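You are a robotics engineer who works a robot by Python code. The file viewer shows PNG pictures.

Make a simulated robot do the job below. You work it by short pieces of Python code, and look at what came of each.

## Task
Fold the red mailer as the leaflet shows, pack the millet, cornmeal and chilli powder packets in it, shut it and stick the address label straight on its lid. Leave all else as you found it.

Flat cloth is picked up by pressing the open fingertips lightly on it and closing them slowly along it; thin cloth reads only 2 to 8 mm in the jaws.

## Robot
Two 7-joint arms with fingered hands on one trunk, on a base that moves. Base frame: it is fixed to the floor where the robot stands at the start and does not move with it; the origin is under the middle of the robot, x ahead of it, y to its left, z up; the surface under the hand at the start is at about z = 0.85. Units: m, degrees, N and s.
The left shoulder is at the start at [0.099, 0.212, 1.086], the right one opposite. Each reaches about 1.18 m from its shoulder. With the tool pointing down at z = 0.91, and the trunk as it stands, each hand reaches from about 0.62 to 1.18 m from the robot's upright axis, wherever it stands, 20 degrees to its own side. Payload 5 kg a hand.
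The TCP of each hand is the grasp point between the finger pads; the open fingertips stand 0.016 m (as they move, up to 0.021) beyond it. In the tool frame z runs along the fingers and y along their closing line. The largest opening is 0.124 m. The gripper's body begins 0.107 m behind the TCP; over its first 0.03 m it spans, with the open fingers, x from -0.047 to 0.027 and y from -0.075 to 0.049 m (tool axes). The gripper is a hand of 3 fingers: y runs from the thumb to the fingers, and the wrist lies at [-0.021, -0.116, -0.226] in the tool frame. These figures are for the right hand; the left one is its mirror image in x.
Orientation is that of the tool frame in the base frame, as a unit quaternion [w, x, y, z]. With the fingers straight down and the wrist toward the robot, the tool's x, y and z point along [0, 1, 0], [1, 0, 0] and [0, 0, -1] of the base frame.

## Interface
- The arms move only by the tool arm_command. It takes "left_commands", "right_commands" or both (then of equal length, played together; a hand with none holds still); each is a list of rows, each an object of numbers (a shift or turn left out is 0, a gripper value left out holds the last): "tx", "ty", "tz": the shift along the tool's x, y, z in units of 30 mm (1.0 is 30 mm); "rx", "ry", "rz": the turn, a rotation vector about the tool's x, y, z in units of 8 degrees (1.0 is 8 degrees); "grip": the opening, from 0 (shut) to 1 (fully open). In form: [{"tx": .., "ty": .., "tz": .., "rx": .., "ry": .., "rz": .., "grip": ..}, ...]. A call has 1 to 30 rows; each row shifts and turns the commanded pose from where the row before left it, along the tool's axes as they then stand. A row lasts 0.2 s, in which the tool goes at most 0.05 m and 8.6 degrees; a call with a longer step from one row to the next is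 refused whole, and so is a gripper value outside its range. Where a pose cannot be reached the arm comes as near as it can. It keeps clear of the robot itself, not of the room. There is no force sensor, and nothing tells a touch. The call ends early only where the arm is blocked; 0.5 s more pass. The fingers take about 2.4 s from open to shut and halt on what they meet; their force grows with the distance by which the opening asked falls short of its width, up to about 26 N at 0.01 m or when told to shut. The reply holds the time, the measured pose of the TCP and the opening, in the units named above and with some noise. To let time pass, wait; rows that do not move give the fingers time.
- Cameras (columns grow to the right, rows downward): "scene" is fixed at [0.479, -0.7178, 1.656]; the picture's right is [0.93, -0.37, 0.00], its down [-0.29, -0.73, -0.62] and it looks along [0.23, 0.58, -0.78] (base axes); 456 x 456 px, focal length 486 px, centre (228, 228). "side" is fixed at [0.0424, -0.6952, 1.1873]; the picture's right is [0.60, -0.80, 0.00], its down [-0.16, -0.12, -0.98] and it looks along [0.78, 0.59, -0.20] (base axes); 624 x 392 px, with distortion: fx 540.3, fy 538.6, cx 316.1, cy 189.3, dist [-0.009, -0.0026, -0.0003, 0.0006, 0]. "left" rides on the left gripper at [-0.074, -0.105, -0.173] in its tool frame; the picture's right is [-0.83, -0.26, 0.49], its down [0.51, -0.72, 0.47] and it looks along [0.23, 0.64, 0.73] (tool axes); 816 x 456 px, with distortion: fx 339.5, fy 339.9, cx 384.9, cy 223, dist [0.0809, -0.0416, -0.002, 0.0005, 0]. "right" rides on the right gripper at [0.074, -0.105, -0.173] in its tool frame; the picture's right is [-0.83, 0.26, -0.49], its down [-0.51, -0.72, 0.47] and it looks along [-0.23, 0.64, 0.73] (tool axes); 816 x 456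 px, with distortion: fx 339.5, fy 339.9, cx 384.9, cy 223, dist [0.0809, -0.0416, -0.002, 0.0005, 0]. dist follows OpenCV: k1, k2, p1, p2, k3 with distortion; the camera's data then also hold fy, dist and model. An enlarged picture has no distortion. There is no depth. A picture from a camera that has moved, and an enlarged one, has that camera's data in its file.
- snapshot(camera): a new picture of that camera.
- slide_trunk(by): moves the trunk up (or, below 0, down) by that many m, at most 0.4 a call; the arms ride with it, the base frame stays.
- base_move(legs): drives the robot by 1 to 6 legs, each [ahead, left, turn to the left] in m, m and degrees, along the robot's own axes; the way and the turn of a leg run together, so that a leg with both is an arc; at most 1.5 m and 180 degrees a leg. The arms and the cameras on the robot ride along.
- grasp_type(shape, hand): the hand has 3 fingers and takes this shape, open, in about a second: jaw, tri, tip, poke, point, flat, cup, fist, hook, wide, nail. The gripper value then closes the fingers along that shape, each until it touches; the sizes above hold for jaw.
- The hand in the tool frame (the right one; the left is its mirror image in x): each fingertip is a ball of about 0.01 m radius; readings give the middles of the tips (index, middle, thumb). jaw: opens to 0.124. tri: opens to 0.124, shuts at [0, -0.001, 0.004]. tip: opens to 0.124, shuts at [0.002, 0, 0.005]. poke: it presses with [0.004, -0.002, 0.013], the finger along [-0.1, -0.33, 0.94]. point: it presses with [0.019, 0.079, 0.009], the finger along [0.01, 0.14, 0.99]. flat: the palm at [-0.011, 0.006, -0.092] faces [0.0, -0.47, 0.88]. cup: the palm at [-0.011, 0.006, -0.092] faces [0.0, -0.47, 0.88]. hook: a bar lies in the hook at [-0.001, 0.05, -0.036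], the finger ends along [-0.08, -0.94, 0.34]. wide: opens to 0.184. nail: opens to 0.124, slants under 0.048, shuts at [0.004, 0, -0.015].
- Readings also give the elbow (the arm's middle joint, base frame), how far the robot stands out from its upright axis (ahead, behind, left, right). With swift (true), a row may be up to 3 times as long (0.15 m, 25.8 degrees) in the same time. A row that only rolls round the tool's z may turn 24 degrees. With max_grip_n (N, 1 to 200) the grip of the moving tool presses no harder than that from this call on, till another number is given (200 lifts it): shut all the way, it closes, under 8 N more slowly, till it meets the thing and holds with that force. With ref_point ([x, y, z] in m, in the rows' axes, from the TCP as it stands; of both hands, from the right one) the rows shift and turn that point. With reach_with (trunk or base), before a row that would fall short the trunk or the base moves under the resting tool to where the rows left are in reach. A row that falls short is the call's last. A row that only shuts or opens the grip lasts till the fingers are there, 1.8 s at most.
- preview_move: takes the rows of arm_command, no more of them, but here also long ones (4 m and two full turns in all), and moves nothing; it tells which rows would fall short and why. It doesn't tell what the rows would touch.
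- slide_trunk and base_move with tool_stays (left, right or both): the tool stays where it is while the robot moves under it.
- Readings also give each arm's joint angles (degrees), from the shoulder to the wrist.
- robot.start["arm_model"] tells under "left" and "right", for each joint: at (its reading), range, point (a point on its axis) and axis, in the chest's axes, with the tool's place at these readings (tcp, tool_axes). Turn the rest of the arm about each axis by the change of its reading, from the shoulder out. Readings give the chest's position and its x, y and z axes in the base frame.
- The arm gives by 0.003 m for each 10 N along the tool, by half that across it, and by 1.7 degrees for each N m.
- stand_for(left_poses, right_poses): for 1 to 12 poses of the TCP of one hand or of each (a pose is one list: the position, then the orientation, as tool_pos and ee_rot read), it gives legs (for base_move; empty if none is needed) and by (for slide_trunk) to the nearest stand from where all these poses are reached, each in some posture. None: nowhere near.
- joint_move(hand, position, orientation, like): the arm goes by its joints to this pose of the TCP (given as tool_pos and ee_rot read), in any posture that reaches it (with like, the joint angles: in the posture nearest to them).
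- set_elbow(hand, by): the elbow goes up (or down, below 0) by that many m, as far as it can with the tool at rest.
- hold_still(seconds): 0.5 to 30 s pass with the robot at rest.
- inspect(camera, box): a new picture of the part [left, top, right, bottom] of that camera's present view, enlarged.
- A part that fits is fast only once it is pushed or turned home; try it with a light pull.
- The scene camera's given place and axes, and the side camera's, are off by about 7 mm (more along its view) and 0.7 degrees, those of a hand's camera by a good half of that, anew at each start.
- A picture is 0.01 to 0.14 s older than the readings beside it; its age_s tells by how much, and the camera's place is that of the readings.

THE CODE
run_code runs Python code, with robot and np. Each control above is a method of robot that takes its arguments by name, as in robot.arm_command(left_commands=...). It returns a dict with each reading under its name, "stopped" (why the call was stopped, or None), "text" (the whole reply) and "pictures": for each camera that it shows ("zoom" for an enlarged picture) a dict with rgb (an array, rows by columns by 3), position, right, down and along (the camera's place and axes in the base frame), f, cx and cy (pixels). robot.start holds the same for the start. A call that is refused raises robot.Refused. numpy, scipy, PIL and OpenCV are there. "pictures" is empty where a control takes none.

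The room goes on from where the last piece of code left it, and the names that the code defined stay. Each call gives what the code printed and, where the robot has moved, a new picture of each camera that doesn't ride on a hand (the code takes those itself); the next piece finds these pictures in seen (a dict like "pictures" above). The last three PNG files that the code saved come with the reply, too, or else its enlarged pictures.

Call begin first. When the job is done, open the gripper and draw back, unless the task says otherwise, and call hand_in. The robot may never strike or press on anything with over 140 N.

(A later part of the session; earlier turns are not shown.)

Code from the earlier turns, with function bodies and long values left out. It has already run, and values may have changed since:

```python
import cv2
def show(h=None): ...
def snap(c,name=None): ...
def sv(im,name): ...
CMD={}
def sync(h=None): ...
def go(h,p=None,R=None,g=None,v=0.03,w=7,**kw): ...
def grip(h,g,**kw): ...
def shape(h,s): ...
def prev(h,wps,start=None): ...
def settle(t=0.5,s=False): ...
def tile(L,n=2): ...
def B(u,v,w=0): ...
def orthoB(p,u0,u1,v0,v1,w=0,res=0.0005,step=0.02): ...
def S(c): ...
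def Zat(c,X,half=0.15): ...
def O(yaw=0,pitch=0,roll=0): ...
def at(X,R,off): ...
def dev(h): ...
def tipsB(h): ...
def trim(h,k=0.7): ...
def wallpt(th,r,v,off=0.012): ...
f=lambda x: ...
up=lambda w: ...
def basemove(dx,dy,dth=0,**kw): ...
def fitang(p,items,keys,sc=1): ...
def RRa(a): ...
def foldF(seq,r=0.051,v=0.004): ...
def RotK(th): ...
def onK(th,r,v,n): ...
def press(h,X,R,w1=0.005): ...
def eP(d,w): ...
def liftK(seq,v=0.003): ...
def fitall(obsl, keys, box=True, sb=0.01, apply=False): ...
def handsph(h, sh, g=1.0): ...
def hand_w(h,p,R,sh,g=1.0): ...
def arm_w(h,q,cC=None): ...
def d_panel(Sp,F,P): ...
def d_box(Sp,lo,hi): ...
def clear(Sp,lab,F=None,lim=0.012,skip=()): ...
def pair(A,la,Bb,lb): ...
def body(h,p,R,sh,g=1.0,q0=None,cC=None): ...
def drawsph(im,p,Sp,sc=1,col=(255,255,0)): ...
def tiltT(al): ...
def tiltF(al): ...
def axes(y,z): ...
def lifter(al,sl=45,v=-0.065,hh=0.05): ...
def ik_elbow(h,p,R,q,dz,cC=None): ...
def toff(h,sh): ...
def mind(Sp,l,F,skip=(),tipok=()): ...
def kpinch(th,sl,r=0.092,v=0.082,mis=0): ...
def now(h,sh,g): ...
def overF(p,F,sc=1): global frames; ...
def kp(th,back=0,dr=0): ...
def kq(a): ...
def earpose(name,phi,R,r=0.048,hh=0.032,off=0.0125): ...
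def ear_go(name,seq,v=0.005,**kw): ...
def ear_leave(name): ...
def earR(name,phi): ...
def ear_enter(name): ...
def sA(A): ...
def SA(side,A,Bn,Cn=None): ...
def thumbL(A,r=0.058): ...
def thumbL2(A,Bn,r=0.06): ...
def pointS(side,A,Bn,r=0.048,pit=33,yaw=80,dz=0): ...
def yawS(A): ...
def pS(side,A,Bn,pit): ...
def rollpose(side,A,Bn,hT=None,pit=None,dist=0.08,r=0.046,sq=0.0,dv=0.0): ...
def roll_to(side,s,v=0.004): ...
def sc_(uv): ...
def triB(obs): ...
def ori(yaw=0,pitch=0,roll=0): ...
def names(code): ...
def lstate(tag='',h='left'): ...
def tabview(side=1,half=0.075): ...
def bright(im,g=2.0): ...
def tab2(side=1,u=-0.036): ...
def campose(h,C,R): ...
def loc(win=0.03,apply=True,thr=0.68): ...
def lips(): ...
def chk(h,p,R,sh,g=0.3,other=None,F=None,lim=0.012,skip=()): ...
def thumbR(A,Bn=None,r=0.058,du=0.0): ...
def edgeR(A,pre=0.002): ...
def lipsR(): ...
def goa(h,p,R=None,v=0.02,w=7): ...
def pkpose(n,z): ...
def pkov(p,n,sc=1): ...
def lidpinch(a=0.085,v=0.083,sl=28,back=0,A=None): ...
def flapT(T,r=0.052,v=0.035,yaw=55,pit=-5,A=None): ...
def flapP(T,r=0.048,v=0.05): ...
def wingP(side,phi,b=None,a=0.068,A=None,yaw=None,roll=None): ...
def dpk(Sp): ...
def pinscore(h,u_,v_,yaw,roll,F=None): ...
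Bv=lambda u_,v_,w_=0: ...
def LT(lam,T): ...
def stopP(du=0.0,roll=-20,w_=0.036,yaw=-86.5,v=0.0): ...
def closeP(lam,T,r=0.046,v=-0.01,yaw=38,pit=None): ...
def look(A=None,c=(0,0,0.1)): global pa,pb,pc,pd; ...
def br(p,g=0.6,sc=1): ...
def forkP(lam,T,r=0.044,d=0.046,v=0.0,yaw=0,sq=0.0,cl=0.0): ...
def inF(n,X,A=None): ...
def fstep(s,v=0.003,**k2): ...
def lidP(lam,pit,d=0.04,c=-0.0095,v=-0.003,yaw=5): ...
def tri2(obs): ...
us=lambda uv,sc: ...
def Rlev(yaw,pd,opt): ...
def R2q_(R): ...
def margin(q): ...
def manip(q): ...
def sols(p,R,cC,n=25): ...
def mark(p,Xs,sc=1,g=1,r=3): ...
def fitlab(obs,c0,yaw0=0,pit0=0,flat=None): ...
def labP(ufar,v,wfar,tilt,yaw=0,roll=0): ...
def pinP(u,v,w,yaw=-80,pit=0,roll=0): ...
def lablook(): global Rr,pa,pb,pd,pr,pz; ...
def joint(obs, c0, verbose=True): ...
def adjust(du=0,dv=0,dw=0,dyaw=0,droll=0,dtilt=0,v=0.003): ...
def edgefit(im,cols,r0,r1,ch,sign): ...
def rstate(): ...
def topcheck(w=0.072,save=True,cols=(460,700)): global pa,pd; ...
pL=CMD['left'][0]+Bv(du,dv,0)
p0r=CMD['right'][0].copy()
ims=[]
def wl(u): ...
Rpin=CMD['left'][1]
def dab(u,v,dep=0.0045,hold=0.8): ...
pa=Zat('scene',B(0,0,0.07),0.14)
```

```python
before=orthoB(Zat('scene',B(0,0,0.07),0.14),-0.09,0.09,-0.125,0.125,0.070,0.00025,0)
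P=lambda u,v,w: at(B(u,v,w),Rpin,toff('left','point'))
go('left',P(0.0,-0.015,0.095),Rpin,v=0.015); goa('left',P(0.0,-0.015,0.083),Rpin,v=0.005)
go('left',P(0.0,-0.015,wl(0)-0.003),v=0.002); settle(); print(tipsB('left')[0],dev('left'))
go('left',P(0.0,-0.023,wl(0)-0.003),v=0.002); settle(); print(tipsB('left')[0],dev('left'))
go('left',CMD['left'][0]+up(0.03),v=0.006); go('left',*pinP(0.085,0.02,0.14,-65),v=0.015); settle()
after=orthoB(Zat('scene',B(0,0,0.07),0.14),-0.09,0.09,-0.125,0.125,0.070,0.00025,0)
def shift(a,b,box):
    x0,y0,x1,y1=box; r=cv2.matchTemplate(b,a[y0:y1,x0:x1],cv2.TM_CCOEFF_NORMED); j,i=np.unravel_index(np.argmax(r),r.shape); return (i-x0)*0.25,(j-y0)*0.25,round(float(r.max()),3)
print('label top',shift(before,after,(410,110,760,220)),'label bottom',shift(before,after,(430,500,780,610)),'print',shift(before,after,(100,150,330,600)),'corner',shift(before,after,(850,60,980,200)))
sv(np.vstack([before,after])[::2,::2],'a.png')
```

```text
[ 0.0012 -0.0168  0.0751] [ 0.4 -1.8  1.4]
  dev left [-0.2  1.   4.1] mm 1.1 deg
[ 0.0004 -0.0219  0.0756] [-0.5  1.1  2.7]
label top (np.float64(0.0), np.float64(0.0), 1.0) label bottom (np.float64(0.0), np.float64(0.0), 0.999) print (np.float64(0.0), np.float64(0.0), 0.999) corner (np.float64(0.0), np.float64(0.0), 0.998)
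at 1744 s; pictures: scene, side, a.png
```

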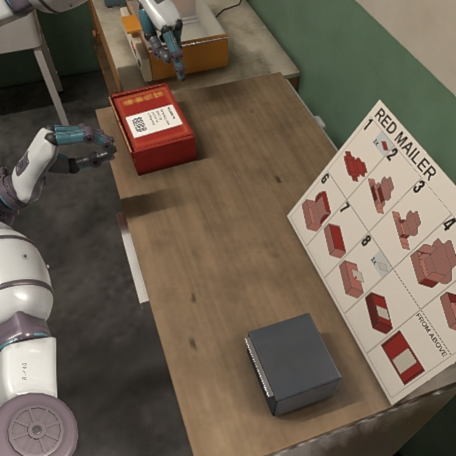

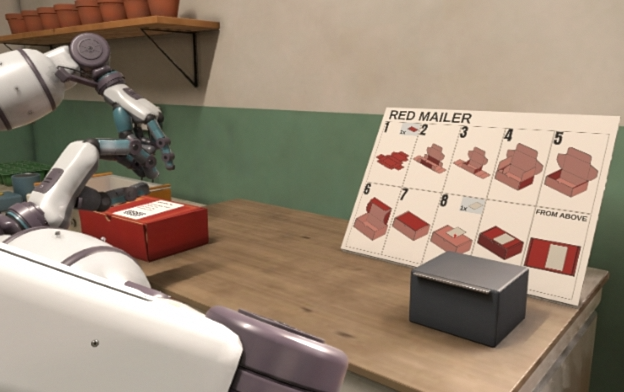

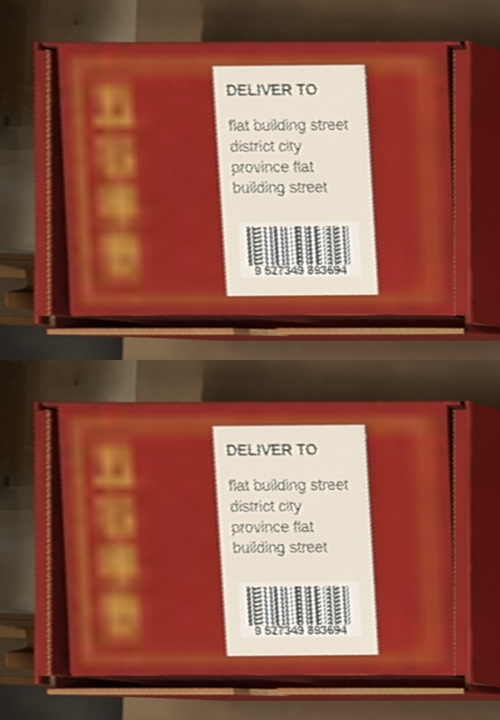

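```python
go('left',P(0.0,-0.019,0.10),Rpin,v=0.015); goa('left',P(0.0,-0.019,0.083),Rpin,v=0.006)
go('left',P(0.0,-0.019,wl(0)-0.0075),v=0.003); settle(3); print(tipsB('left')[0],dev('left'))
go('left',CMD['left'][0]+up(0.04),v=0.008)
go('left',np.array([0.58,0.36,1.10]),O(-55),v=0.03); shape('left','jaw'); grip('left',1.0)
Wr=[(np.array([0.52,-0.12,1.10]),ori(10,50)),(np.array([0.52,-0.16,1.14]),ori(20,15))]
print(prev('right',Wr))
for q in Wr: go('right',*q,v=0.025,w=5)
grip('right',1.0); settle(10); show()
s0=robot.start['pictures']
now=[snap('scene'),snap('side')]
sv(np.hstack([np.asarray(s0['scene']['rgb']),np.asarray(now[0]['rgb'])]).astype(np.uint8),'a.png')
sv(np.vstack([np.asarray(s0['side']['rgb']),np.asarray(now[1]['rgb'])]).astype(np.uint8),'b.png')
sv(br(Zat('scene',B(0,0,0.05),0.15),0.8,2),'c.png')
```

```text
dev left [-1.   0.1  5.5] mm 1.5 deg
[ 0.0011 -0.0219  0.0752] [ 0.2 -2.7  5.7]
right hand would fall short: row 1, 2 (row 1: joint 4 at its end (1 is at the shoulder); short by 0.055 m and 11.0 degrees; another posture of the arm reaches the last pose; with reach_with the robot looks for a place from which the rows are in reach)
right fingertips at the last pose, as now bent (base frame): [[0.53, -0.146, 1.136], [0.538, -0.17, 1.137], [0.508, -0.164, 1.131]]
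  dev right [  4.   46.7 -29.5] mm 11.1 deg
  dev right [  3.9  86.5 -69.4] mm 47.3 deg
left p [0.5797 0.3613 1.1011] y [ 0.57 -0.82  0.  ] z [ 0.  0. -1.] open 0.1174 jaw J [96.6, 61.3, -37.3, 97.9, 97.1, -87.6, -22.6] elb [0.1805, 0.6204, 1.102]
right p [ 0.5239 -0.0734  1.0706] y [0.49 0.06 0.87] z [ 0.86  0.08 -0.5 ] open 0.1175 jaw J [95.1, 50.6, -79.5, 143.9, -24.4, -84.4, 82.9] elb [0.2476, -0.5596, 1.0406]
t 1772.2 base [-0.1373, -0.0002, 0.2] trunk [-0.375, 0.189]
at 1773 s; pictures: scene, side, a.png, b.png, c.png
```

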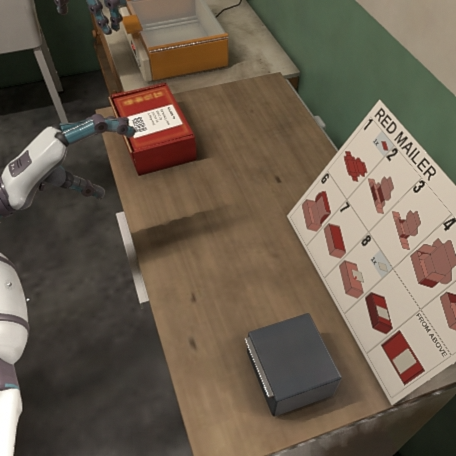

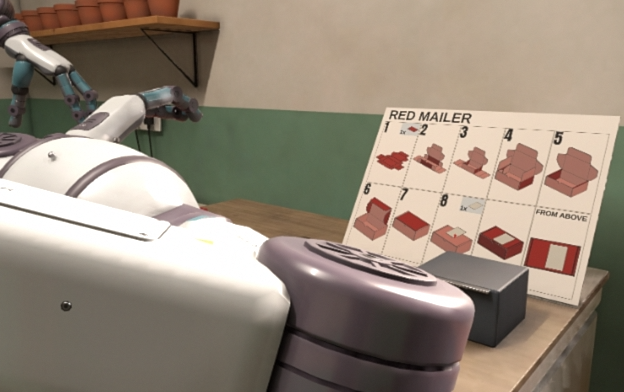

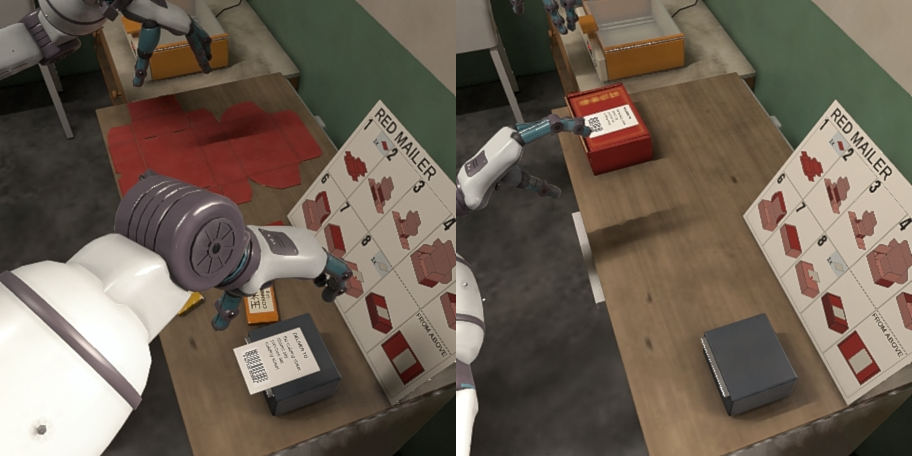

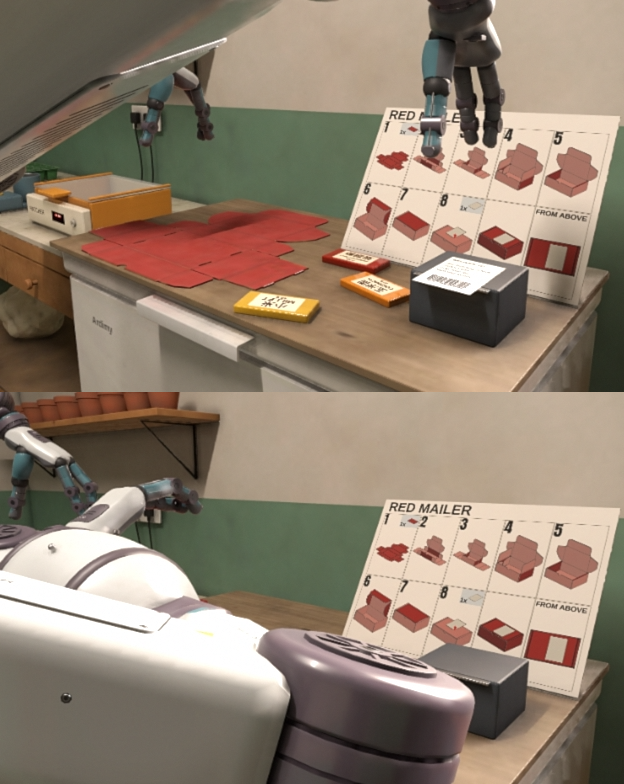

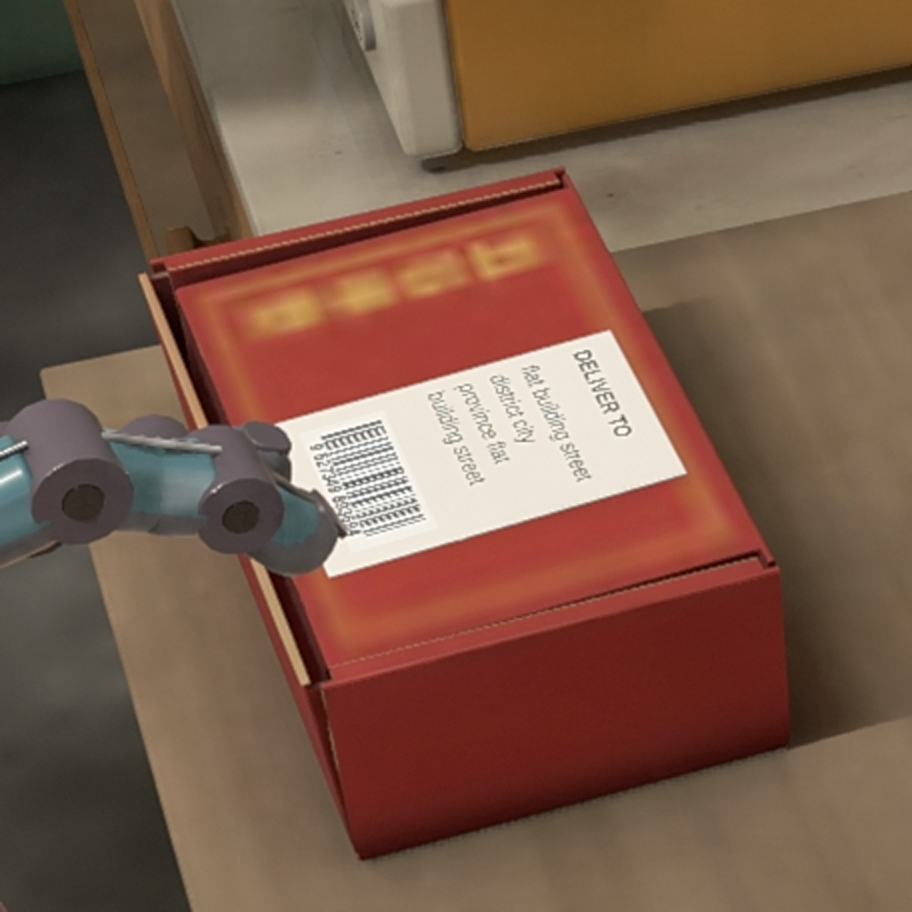

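```python
sync('right'); p,R=CMD['right']
Wr=[(np.array([0.64,-0.18,1.14]),R),(np.array([0.66,-0.22,1.16]),ori(5,25))]
t=prev('right',Wr); print(t)
for q in Wr: print(chk('right',*q,'jaw',1.0,lim=0.06))
if t.startswith('every'):
    for q in Wr: go('right',*q,v=0.025,w=5)
settle(10); show()
sv(br(Zat('scene',B(0,0,0.05),0.15),0.8,2),'a.png'); sv(br(Zat('side',B(0,0,0.05),0.16),0.8,1.5),'b.png'); sv(br(S('left'),0.8),'c.png')
```

```text
every row is in reach
right fingertips at the last pose, as now bent (base frame): [[0.727, -0.205, 1.187], [0.729, -0.23, 1.186], [0.597, -0.224, 1.129]]
[True, [103.0, 62.0, -73.0, 131.0, -11.0, -62.0, 86.0], {}]
[True, [119.0, 59.0, -69.0, 118.0, 47.0, -70.0, 57.0], {}]
  dev right [ 3.6  0.5 -1.8] mm 0.0 deg
  dev right [ 3.4 -0.1  0.3] mm 0.4 deg
left p [0.5797 0.3613 1.1011] y [ 0.57 -0.82  0.  ] z [ 0.  0. -1.] open 0.1174 jaw J [96.7, 61.3, -37.3, 97.9, 97.1, -87.6, -22.6] elb [0.1821, 0.6186, 1.0997]
right p [ 0.6634 -0.22    1.1603] y [0.91 0.08 0.42] z [ 0.42  0.04 -0.91] open 0.1175 jaw J [121.4, 59.1, -71.9, 117.5, 48.2, -69.0, 57.3] elb [0.2205, -0.6068, 1.1887]
t 1790.5 base [-0.1373, -0.0002, 0.2] trunk [-0.375, 0.189]
at 1792 s; pictures: scene, side, a.png, b.png, c.png
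```

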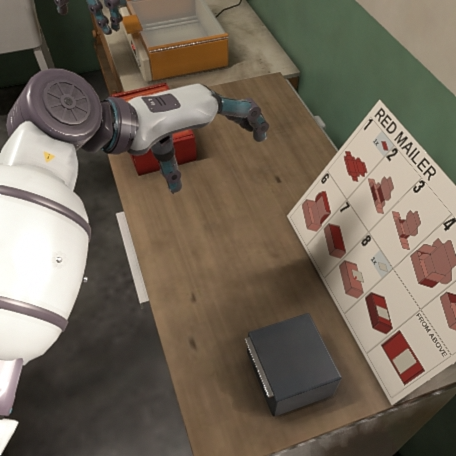

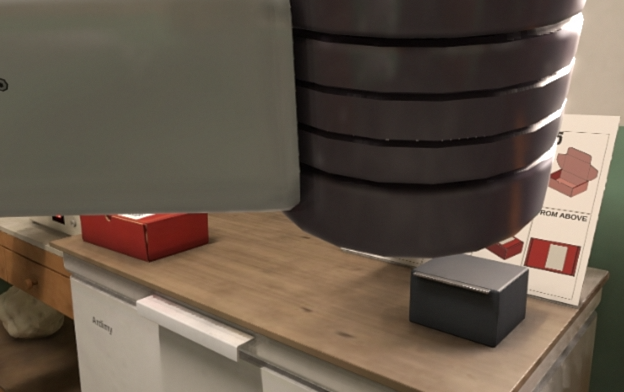

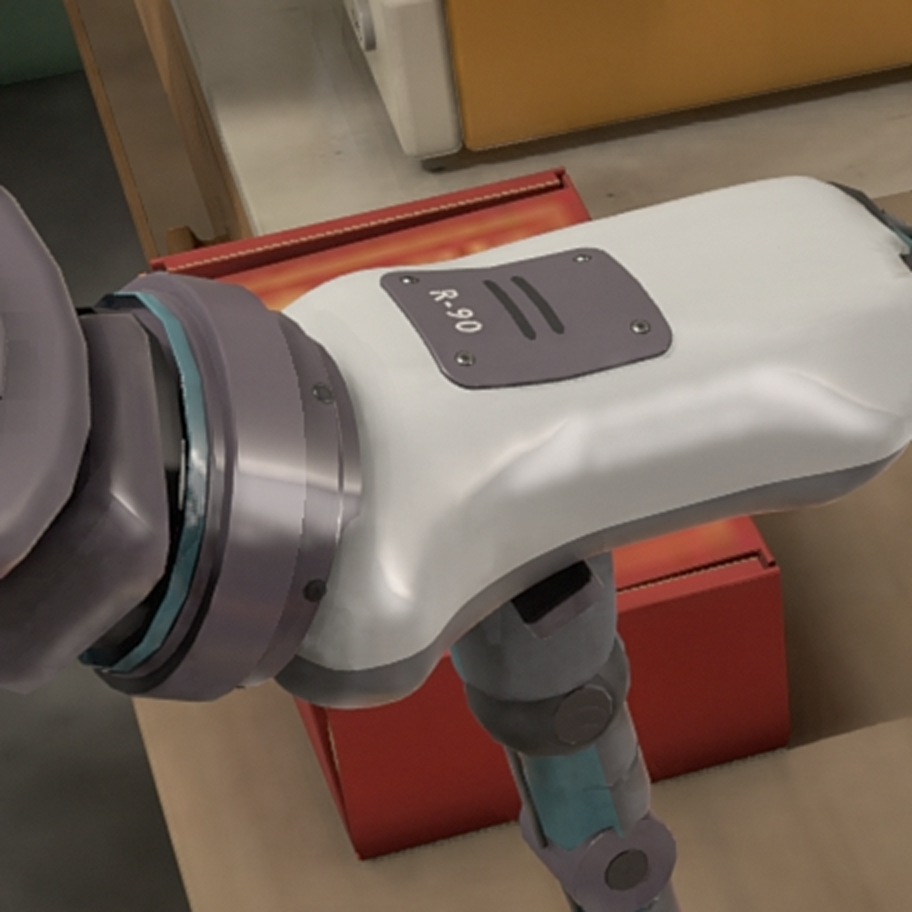

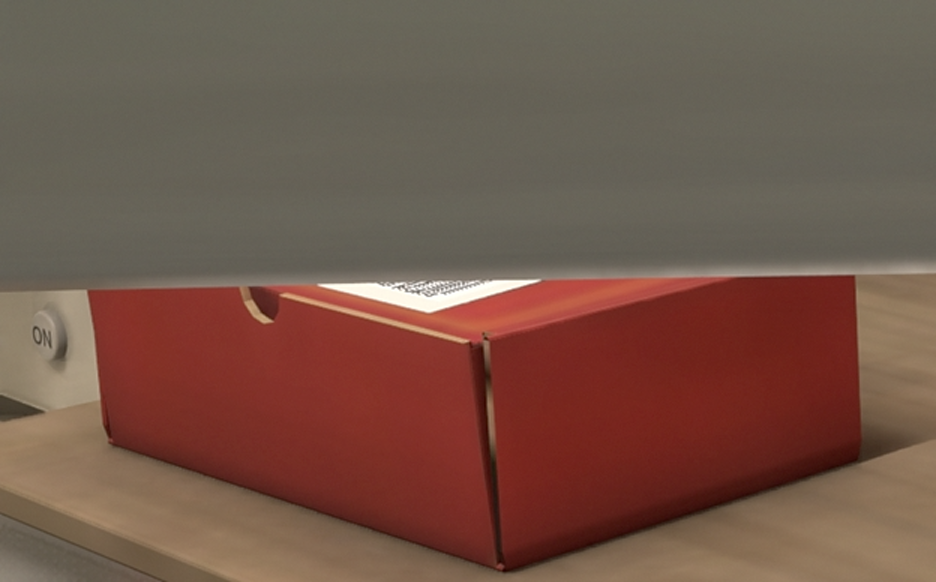

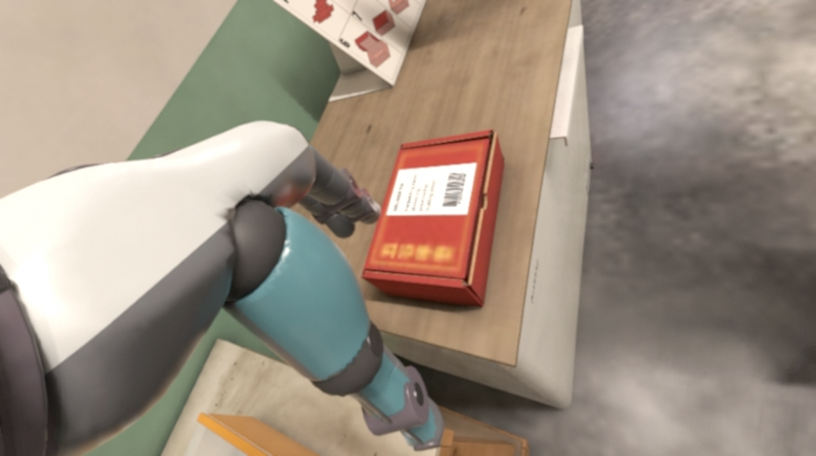

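Request:
hand_in()

```text
Handed in.
```

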